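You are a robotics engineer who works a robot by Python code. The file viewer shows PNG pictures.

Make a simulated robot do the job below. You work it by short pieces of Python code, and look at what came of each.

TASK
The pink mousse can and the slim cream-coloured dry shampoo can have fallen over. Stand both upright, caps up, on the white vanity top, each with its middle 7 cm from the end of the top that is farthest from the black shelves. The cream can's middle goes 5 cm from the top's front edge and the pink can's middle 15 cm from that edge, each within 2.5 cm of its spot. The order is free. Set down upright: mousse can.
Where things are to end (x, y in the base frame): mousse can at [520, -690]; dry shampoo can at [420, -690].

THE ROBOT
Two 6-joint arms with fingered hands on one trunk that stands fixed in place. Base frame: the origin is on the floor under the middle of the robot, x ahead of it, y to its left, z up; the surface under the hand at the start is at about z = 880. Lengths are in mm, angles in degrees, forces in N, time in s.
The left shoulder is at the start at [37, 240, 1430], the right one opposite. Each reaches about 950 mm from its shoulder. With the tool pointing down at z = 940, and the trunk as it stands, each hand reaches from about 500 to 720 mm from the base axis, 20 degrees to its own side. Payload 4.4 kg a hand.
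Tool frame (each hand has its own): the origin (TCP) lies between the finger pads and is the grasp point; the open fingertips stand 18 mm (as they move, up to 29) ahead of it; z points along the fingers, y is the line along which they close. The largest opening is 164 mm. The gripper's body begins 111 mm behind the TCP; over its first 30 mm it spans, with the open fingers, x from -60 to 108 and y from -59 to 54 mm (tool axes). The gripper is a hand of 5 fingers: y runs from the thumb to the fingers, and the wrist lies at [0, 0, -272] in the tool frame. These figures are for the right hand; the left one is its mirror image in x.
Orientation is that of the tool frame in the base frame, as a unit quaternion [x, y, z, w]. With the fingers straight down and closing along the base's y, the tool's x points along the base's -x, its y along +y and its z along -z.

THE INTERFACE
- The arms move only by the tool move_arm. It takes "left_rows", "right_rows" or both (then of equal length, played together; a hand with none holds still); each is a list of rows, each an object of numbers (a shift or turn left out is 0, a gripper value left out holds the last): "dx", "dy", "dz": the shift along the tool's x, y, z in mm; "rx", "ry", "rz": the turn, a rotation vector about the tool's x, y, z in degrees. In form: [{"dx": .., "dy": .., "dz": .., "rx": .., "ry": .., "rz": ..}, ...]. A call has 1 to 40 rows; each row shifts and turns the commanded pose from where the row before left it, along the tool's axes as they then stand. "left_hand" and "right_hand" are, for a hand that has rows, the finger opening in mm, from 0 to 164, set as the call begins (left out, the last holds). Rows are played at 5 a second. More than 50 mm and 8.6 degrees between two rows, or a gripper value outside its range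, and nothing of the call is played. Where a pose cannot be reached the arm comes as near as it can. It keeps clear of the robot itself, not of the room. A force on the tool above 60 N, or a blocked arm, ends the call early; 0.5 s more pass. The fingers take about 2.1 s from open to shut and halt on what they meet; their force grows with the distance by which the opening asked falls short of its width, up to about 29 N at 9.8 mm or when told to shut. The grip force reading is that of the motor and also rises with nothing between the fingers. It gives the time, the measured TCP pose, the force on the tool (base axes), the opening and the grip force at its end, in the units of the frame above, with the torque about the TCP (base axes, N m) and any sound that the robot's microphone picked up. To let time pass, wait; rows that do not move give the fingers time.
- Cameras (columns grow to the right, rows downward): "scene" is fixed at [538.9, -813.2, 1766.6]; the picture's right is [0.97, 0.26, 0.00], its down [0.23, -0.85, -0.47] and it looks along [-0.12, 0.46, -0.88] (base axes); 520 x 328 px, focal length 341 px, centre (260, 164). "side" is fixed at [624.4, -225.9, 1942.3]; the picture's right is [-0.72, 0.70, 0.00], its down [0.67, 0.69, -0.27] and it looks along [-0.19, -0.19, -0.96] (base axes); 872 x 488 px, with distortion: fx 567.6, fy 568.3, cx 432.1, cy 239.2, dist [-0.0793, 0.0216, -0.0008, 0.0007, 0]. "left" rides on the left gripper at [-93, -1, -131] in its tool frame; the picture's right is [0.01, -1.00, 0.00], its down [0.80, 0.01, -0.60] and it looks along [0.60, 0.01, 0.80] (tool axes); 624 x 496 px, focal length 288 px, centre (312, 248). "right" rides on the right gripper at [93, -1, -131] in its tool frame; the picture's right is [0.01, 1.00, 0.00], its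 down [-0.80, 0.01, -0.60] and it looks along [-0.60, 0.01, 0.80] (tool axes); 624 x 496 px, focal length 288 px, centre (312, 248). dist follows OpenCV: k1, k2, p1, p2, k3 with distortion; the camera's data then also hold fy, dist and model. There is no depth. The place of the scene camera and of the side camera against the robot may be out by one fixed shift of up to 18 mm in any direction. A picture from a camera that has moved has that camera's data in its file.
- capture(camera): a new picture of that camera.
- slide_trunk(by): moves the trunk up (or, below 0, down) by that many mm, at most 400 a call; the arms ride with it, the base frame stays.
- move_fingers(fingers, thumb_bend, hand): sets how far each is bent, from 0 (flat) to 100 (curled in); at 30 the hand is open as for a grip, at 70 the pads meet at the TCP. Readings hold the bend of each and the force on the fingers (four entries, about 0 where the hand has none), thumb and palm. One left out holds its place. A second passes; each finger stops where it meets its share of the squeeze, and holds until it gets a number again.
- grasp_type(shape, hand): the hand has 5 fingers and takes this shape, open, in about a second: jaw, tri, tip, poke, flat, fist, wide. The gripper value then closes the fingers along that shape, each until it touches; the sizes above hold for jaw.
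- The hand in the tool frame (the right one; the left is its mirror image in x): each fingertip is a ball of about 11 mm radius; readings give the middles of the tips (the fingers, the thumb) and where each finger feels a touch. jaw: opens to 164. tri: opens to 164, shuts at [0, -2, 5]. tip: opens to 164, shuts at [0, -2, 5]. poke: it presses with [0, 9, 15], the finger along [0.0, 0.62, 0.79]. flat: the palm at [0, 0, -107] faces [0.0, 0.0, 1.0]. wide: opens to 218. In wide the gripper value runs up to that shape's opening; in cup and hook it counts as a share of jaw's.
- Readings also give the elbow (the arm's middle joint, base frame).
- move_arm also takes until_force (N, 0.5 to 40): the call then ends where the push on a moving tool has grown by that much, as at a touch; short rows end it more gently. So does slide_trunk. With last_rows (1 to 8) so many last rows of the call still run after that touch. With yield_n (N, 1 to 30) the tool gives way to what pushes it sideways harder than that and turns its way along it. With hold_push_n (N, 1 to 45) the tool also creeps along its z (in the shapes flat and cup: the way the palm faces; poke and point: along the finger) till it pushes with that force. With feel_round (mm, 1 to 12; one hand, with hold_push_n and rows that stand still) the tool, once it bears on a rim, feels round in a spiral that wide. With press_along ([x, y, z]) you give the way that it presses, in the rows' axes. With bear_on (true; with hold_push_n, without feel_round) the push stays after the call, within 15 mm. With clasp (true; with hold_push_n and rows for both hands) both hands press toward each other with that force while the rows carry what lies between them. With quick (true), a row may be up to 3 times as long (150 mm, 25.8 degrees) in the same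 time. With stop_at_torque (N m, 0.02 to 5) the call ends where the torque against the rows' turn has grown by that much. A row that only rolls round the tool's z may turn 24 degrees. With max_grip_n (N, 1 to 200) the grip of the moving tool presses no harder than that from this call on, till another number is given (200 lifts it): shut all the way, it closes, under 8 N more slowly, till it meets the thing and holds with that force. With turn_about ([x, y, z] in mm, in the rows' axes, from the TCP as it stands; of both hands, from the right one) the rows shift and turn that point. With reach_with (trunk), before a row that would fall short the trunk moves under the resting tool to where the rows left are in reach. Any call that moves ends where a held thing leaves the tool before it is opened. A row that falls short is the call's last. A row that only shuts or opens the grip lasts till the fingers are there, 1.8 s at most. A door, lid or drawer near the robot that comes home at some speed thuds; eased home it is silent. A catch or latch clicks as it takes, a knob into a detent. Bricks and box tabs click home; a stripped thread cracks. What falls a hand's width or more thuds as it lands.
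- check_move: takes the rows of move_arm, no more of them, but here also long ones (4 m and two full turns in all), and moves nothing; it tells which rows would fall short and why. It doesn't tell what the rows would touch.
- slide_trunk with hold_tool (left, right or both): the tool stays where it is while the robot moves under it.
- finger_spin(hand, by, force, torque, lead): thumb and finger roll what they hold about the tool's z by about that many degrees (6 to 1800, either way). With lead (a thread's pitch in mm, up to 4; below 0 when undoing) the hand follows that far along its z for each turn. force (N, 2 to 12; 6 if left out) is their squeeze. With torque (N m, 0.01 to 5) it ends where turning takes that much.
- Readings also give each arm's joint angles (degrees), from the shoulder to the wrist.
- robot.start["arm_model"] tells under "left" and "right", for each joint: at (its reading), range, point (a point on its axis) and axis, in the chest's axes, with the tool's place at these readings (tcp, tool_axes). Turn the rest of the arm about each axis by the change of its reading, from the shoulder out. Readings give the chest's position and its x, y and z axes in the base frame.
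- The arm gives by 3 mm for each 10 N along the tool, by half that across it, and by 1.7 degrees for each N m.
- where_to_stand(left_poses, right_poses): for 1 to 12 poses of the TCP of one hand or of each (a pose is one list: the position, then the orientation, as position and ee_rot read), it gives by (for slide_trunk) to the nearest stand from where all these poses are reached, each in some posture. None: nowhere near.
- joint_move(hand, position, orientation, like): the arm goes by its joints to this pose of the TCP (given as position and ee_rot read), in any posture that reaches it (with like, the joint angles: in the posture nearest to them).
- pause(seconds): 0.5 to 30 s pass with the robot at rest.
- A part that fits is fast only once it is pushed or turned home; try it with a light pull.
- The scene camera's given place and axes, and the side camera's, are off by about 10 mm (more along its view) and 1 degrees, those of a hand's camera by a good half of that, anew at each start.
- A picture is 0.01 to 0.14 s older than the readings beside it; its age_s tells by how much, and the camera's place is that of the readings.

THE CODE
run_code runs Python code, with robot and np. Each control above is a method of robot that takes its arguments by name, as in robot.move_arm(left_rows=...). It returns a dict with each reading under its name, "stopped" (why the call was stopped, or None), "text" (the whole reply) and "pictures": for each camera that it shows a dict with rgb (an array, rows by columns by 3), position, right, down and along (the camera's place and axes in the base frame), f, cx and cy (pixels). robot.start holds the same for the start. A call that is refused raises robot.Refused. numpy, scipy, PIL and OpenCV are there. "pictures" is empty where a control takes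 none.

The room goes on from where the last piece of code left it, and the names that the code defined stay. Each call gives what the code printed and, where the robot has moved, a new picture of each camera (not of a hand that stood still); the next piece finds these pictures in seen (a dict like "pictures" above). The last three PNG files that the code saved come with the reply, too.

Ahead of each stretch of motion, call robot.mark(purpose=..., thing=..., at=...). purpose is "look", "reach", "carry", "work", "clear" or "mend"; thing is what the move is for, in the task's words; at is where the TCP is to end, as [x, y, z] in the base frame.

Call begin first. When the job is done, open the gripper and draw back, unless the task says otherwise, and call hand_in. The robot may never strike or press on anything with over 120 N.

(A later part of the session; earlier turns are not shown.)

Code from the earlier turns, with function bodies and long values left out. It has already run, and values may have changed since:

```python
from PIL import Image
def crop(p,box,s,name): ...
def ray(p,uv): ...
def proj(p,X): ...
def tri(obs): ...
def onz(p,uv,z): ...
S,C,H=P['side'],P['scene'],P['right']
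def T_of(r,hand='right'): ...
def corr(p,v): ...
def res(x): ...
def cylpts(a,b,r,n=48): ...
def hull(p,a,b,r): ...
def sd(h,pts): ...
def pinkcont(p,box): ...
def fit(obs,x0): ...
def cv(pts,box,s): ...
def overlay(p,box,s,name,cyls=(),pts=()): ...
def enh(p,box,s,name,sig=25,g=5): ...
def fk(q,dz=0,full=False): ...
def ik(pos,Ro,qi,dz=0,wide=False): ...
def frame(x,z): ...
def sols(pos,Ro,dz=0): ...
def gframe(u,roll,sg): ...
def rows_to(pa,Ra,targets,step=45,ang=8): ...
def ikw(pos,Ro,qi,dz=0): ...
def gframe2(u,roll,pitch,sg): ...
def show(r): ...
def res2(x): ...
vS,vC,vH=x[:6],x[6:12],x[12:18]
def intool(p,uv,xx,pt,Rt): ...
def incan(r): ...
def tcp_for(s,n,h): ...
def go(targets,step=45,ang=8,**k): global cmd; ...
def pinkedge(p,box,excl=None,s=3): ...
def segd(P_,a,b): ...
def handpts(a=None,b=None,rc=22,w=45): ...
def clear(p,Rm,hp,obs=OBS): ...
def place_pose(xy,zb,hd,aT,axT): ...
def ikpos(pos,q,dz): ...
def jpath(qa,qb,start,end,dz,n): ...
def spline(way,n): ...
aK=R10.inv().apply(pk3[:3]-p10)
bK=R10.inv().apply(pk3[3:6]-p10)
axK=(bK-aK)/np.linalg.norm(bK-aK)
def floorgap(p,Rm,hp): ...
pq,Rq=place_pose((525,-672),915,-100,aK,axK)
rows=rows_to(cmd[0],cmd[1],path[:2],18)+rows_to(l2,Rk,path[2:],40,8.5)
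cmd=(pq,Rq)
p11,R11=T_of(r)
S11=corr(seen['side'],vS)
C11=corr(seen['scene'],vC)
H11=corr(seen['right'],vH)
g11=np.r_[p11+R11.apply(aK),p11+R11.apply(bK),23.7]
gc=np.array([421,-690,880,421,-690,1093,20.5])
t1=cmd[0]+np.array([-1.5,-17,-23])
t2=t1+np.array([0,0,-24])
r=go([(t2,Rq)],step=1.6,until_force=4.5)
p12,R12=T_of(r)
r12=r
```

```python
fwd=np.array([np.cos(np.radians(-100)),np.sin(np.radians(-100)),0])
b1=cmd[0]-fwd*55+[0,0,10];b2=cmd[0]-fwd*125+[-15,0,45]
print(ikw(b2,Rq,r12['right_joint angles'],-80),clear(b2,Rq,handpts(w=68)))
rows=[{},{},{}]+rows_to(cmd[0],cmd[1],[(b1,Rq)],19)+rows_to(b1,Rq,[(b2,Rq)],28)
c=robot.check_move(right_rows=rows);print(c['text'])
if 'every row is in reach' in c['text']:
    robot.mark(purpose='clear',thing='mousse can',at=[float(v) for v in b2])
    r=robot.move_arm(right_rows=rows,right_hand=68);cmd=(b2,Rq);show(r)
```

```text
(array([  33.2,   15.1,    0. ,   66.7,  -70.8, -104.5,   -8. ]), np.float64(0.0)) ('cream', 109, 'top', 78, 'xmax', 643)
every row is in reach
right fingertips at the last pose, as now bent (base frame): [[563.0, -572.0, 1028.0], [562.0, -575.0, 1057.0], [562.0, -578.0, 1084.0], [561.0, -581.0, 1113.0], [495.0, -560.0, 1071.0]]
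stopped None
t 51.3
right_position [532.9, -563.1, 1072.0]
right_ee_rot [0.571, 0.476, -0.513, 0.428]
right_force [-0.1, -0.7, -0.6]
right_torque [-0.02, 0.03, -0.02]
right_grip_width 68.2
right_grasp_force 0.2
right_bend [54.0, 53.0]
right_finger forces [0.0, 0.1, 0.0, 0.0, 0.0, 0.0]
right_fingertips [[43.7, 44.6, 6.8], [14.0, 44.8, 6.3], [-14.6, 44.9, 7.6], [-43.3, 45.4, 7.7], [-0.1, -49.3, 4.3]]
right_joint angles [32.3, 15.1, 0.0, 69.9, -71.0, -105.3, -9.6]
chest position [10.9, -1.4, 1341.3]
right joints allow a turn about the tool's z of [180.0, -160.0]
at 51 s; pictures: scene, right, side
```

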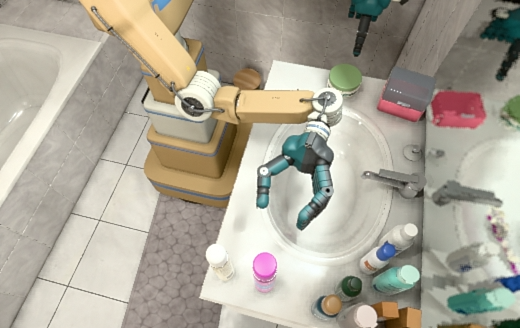

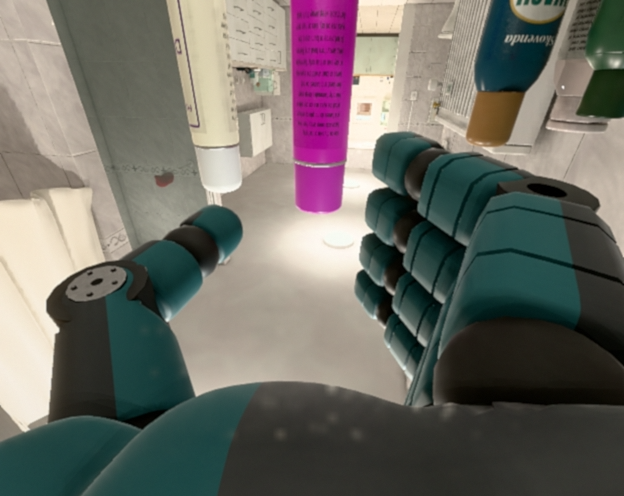

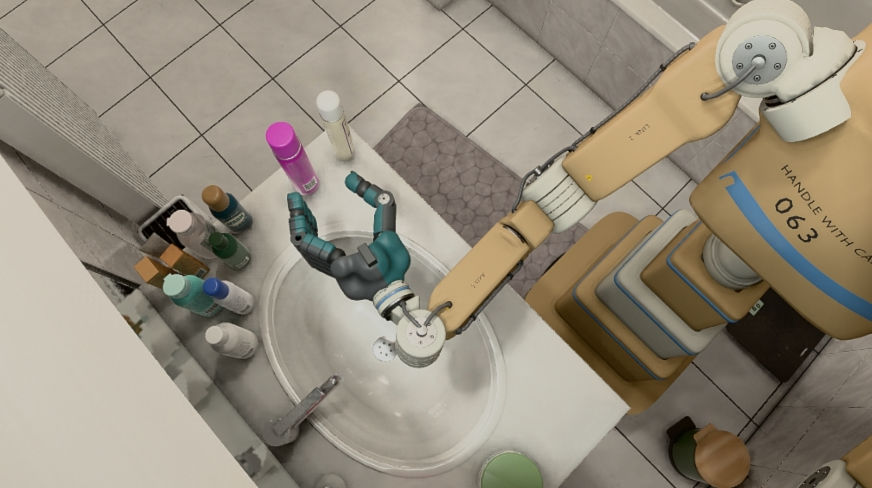

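```python
Sf=corr(seen['side'],vS);Cf=corr(seen['scene'],vC)
print('pink cap',tri([(Sf,(280,134.5)),(Cf,(265,264.5))]));print('cream cap',tri([(Sf,(328,101)),(Cf,(216,254))]))
print('corner',onz(Sf,(341,118),880),onz(Cf,(199.2,296.7),880))
gp=np.array([520,-690,880,520,-690,1103,24.]);gc=np.array([420,-690,880,420,-690,1093,20.5])
overlay(Sf,(245,80,375,220),6,'a.png',[gp,gc]);overlay(Cf,(190,225,300,320),8,'b.png',[gp,gc])
Image.fromarray(np.vstack([np.hstack([C['rgb'][40:328,280:460],seen['scene']['rgb'][40:328,280:460]])])).resize((1080,864),Image.BICUBIC).save('c.png')
```

```text
pink cap (array([ 519.6, -690.8, 1101.1]), array([1.1, 1.1]))
cream cap (array([ 420.1, -690.9, 1086. ]), array([0.9, 0.9]))
corner [ 374.1 -754.6  880. ] [ 372.5 -761.5  880. ]
at 51 s; pictures: a.png, b.png, c.png
```

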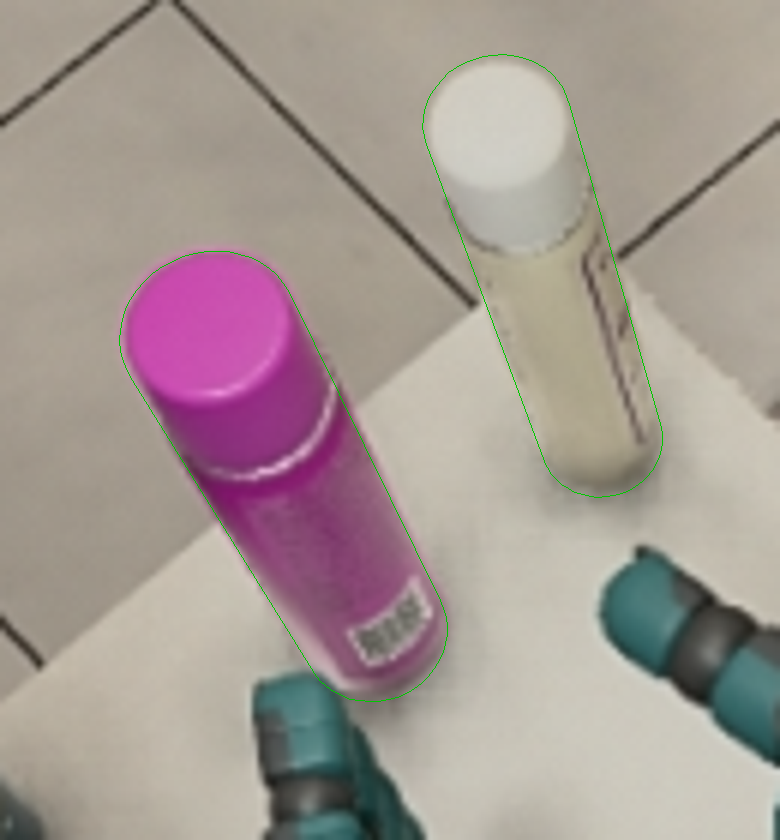

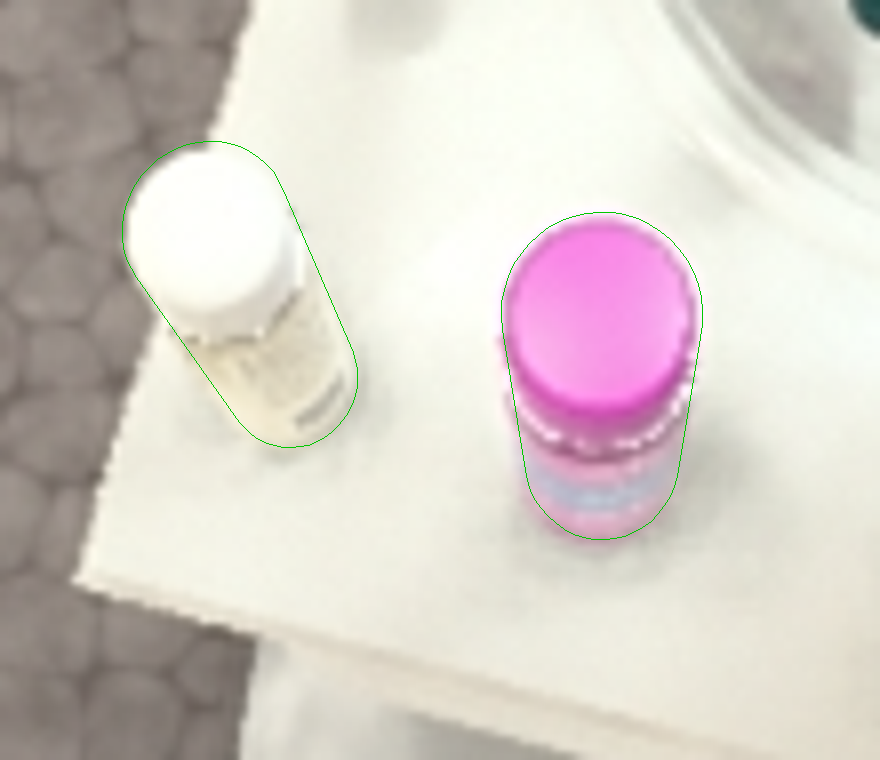

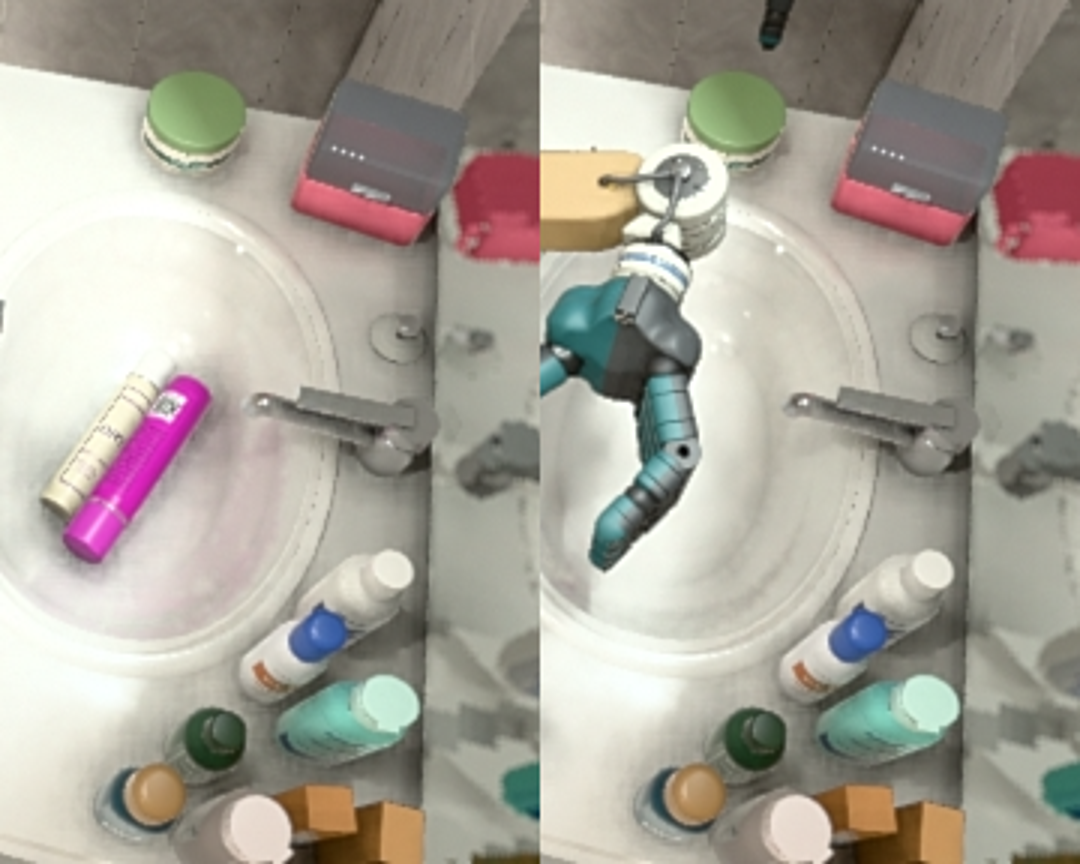

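Request:
hand_in()

```text
Handed in.
```

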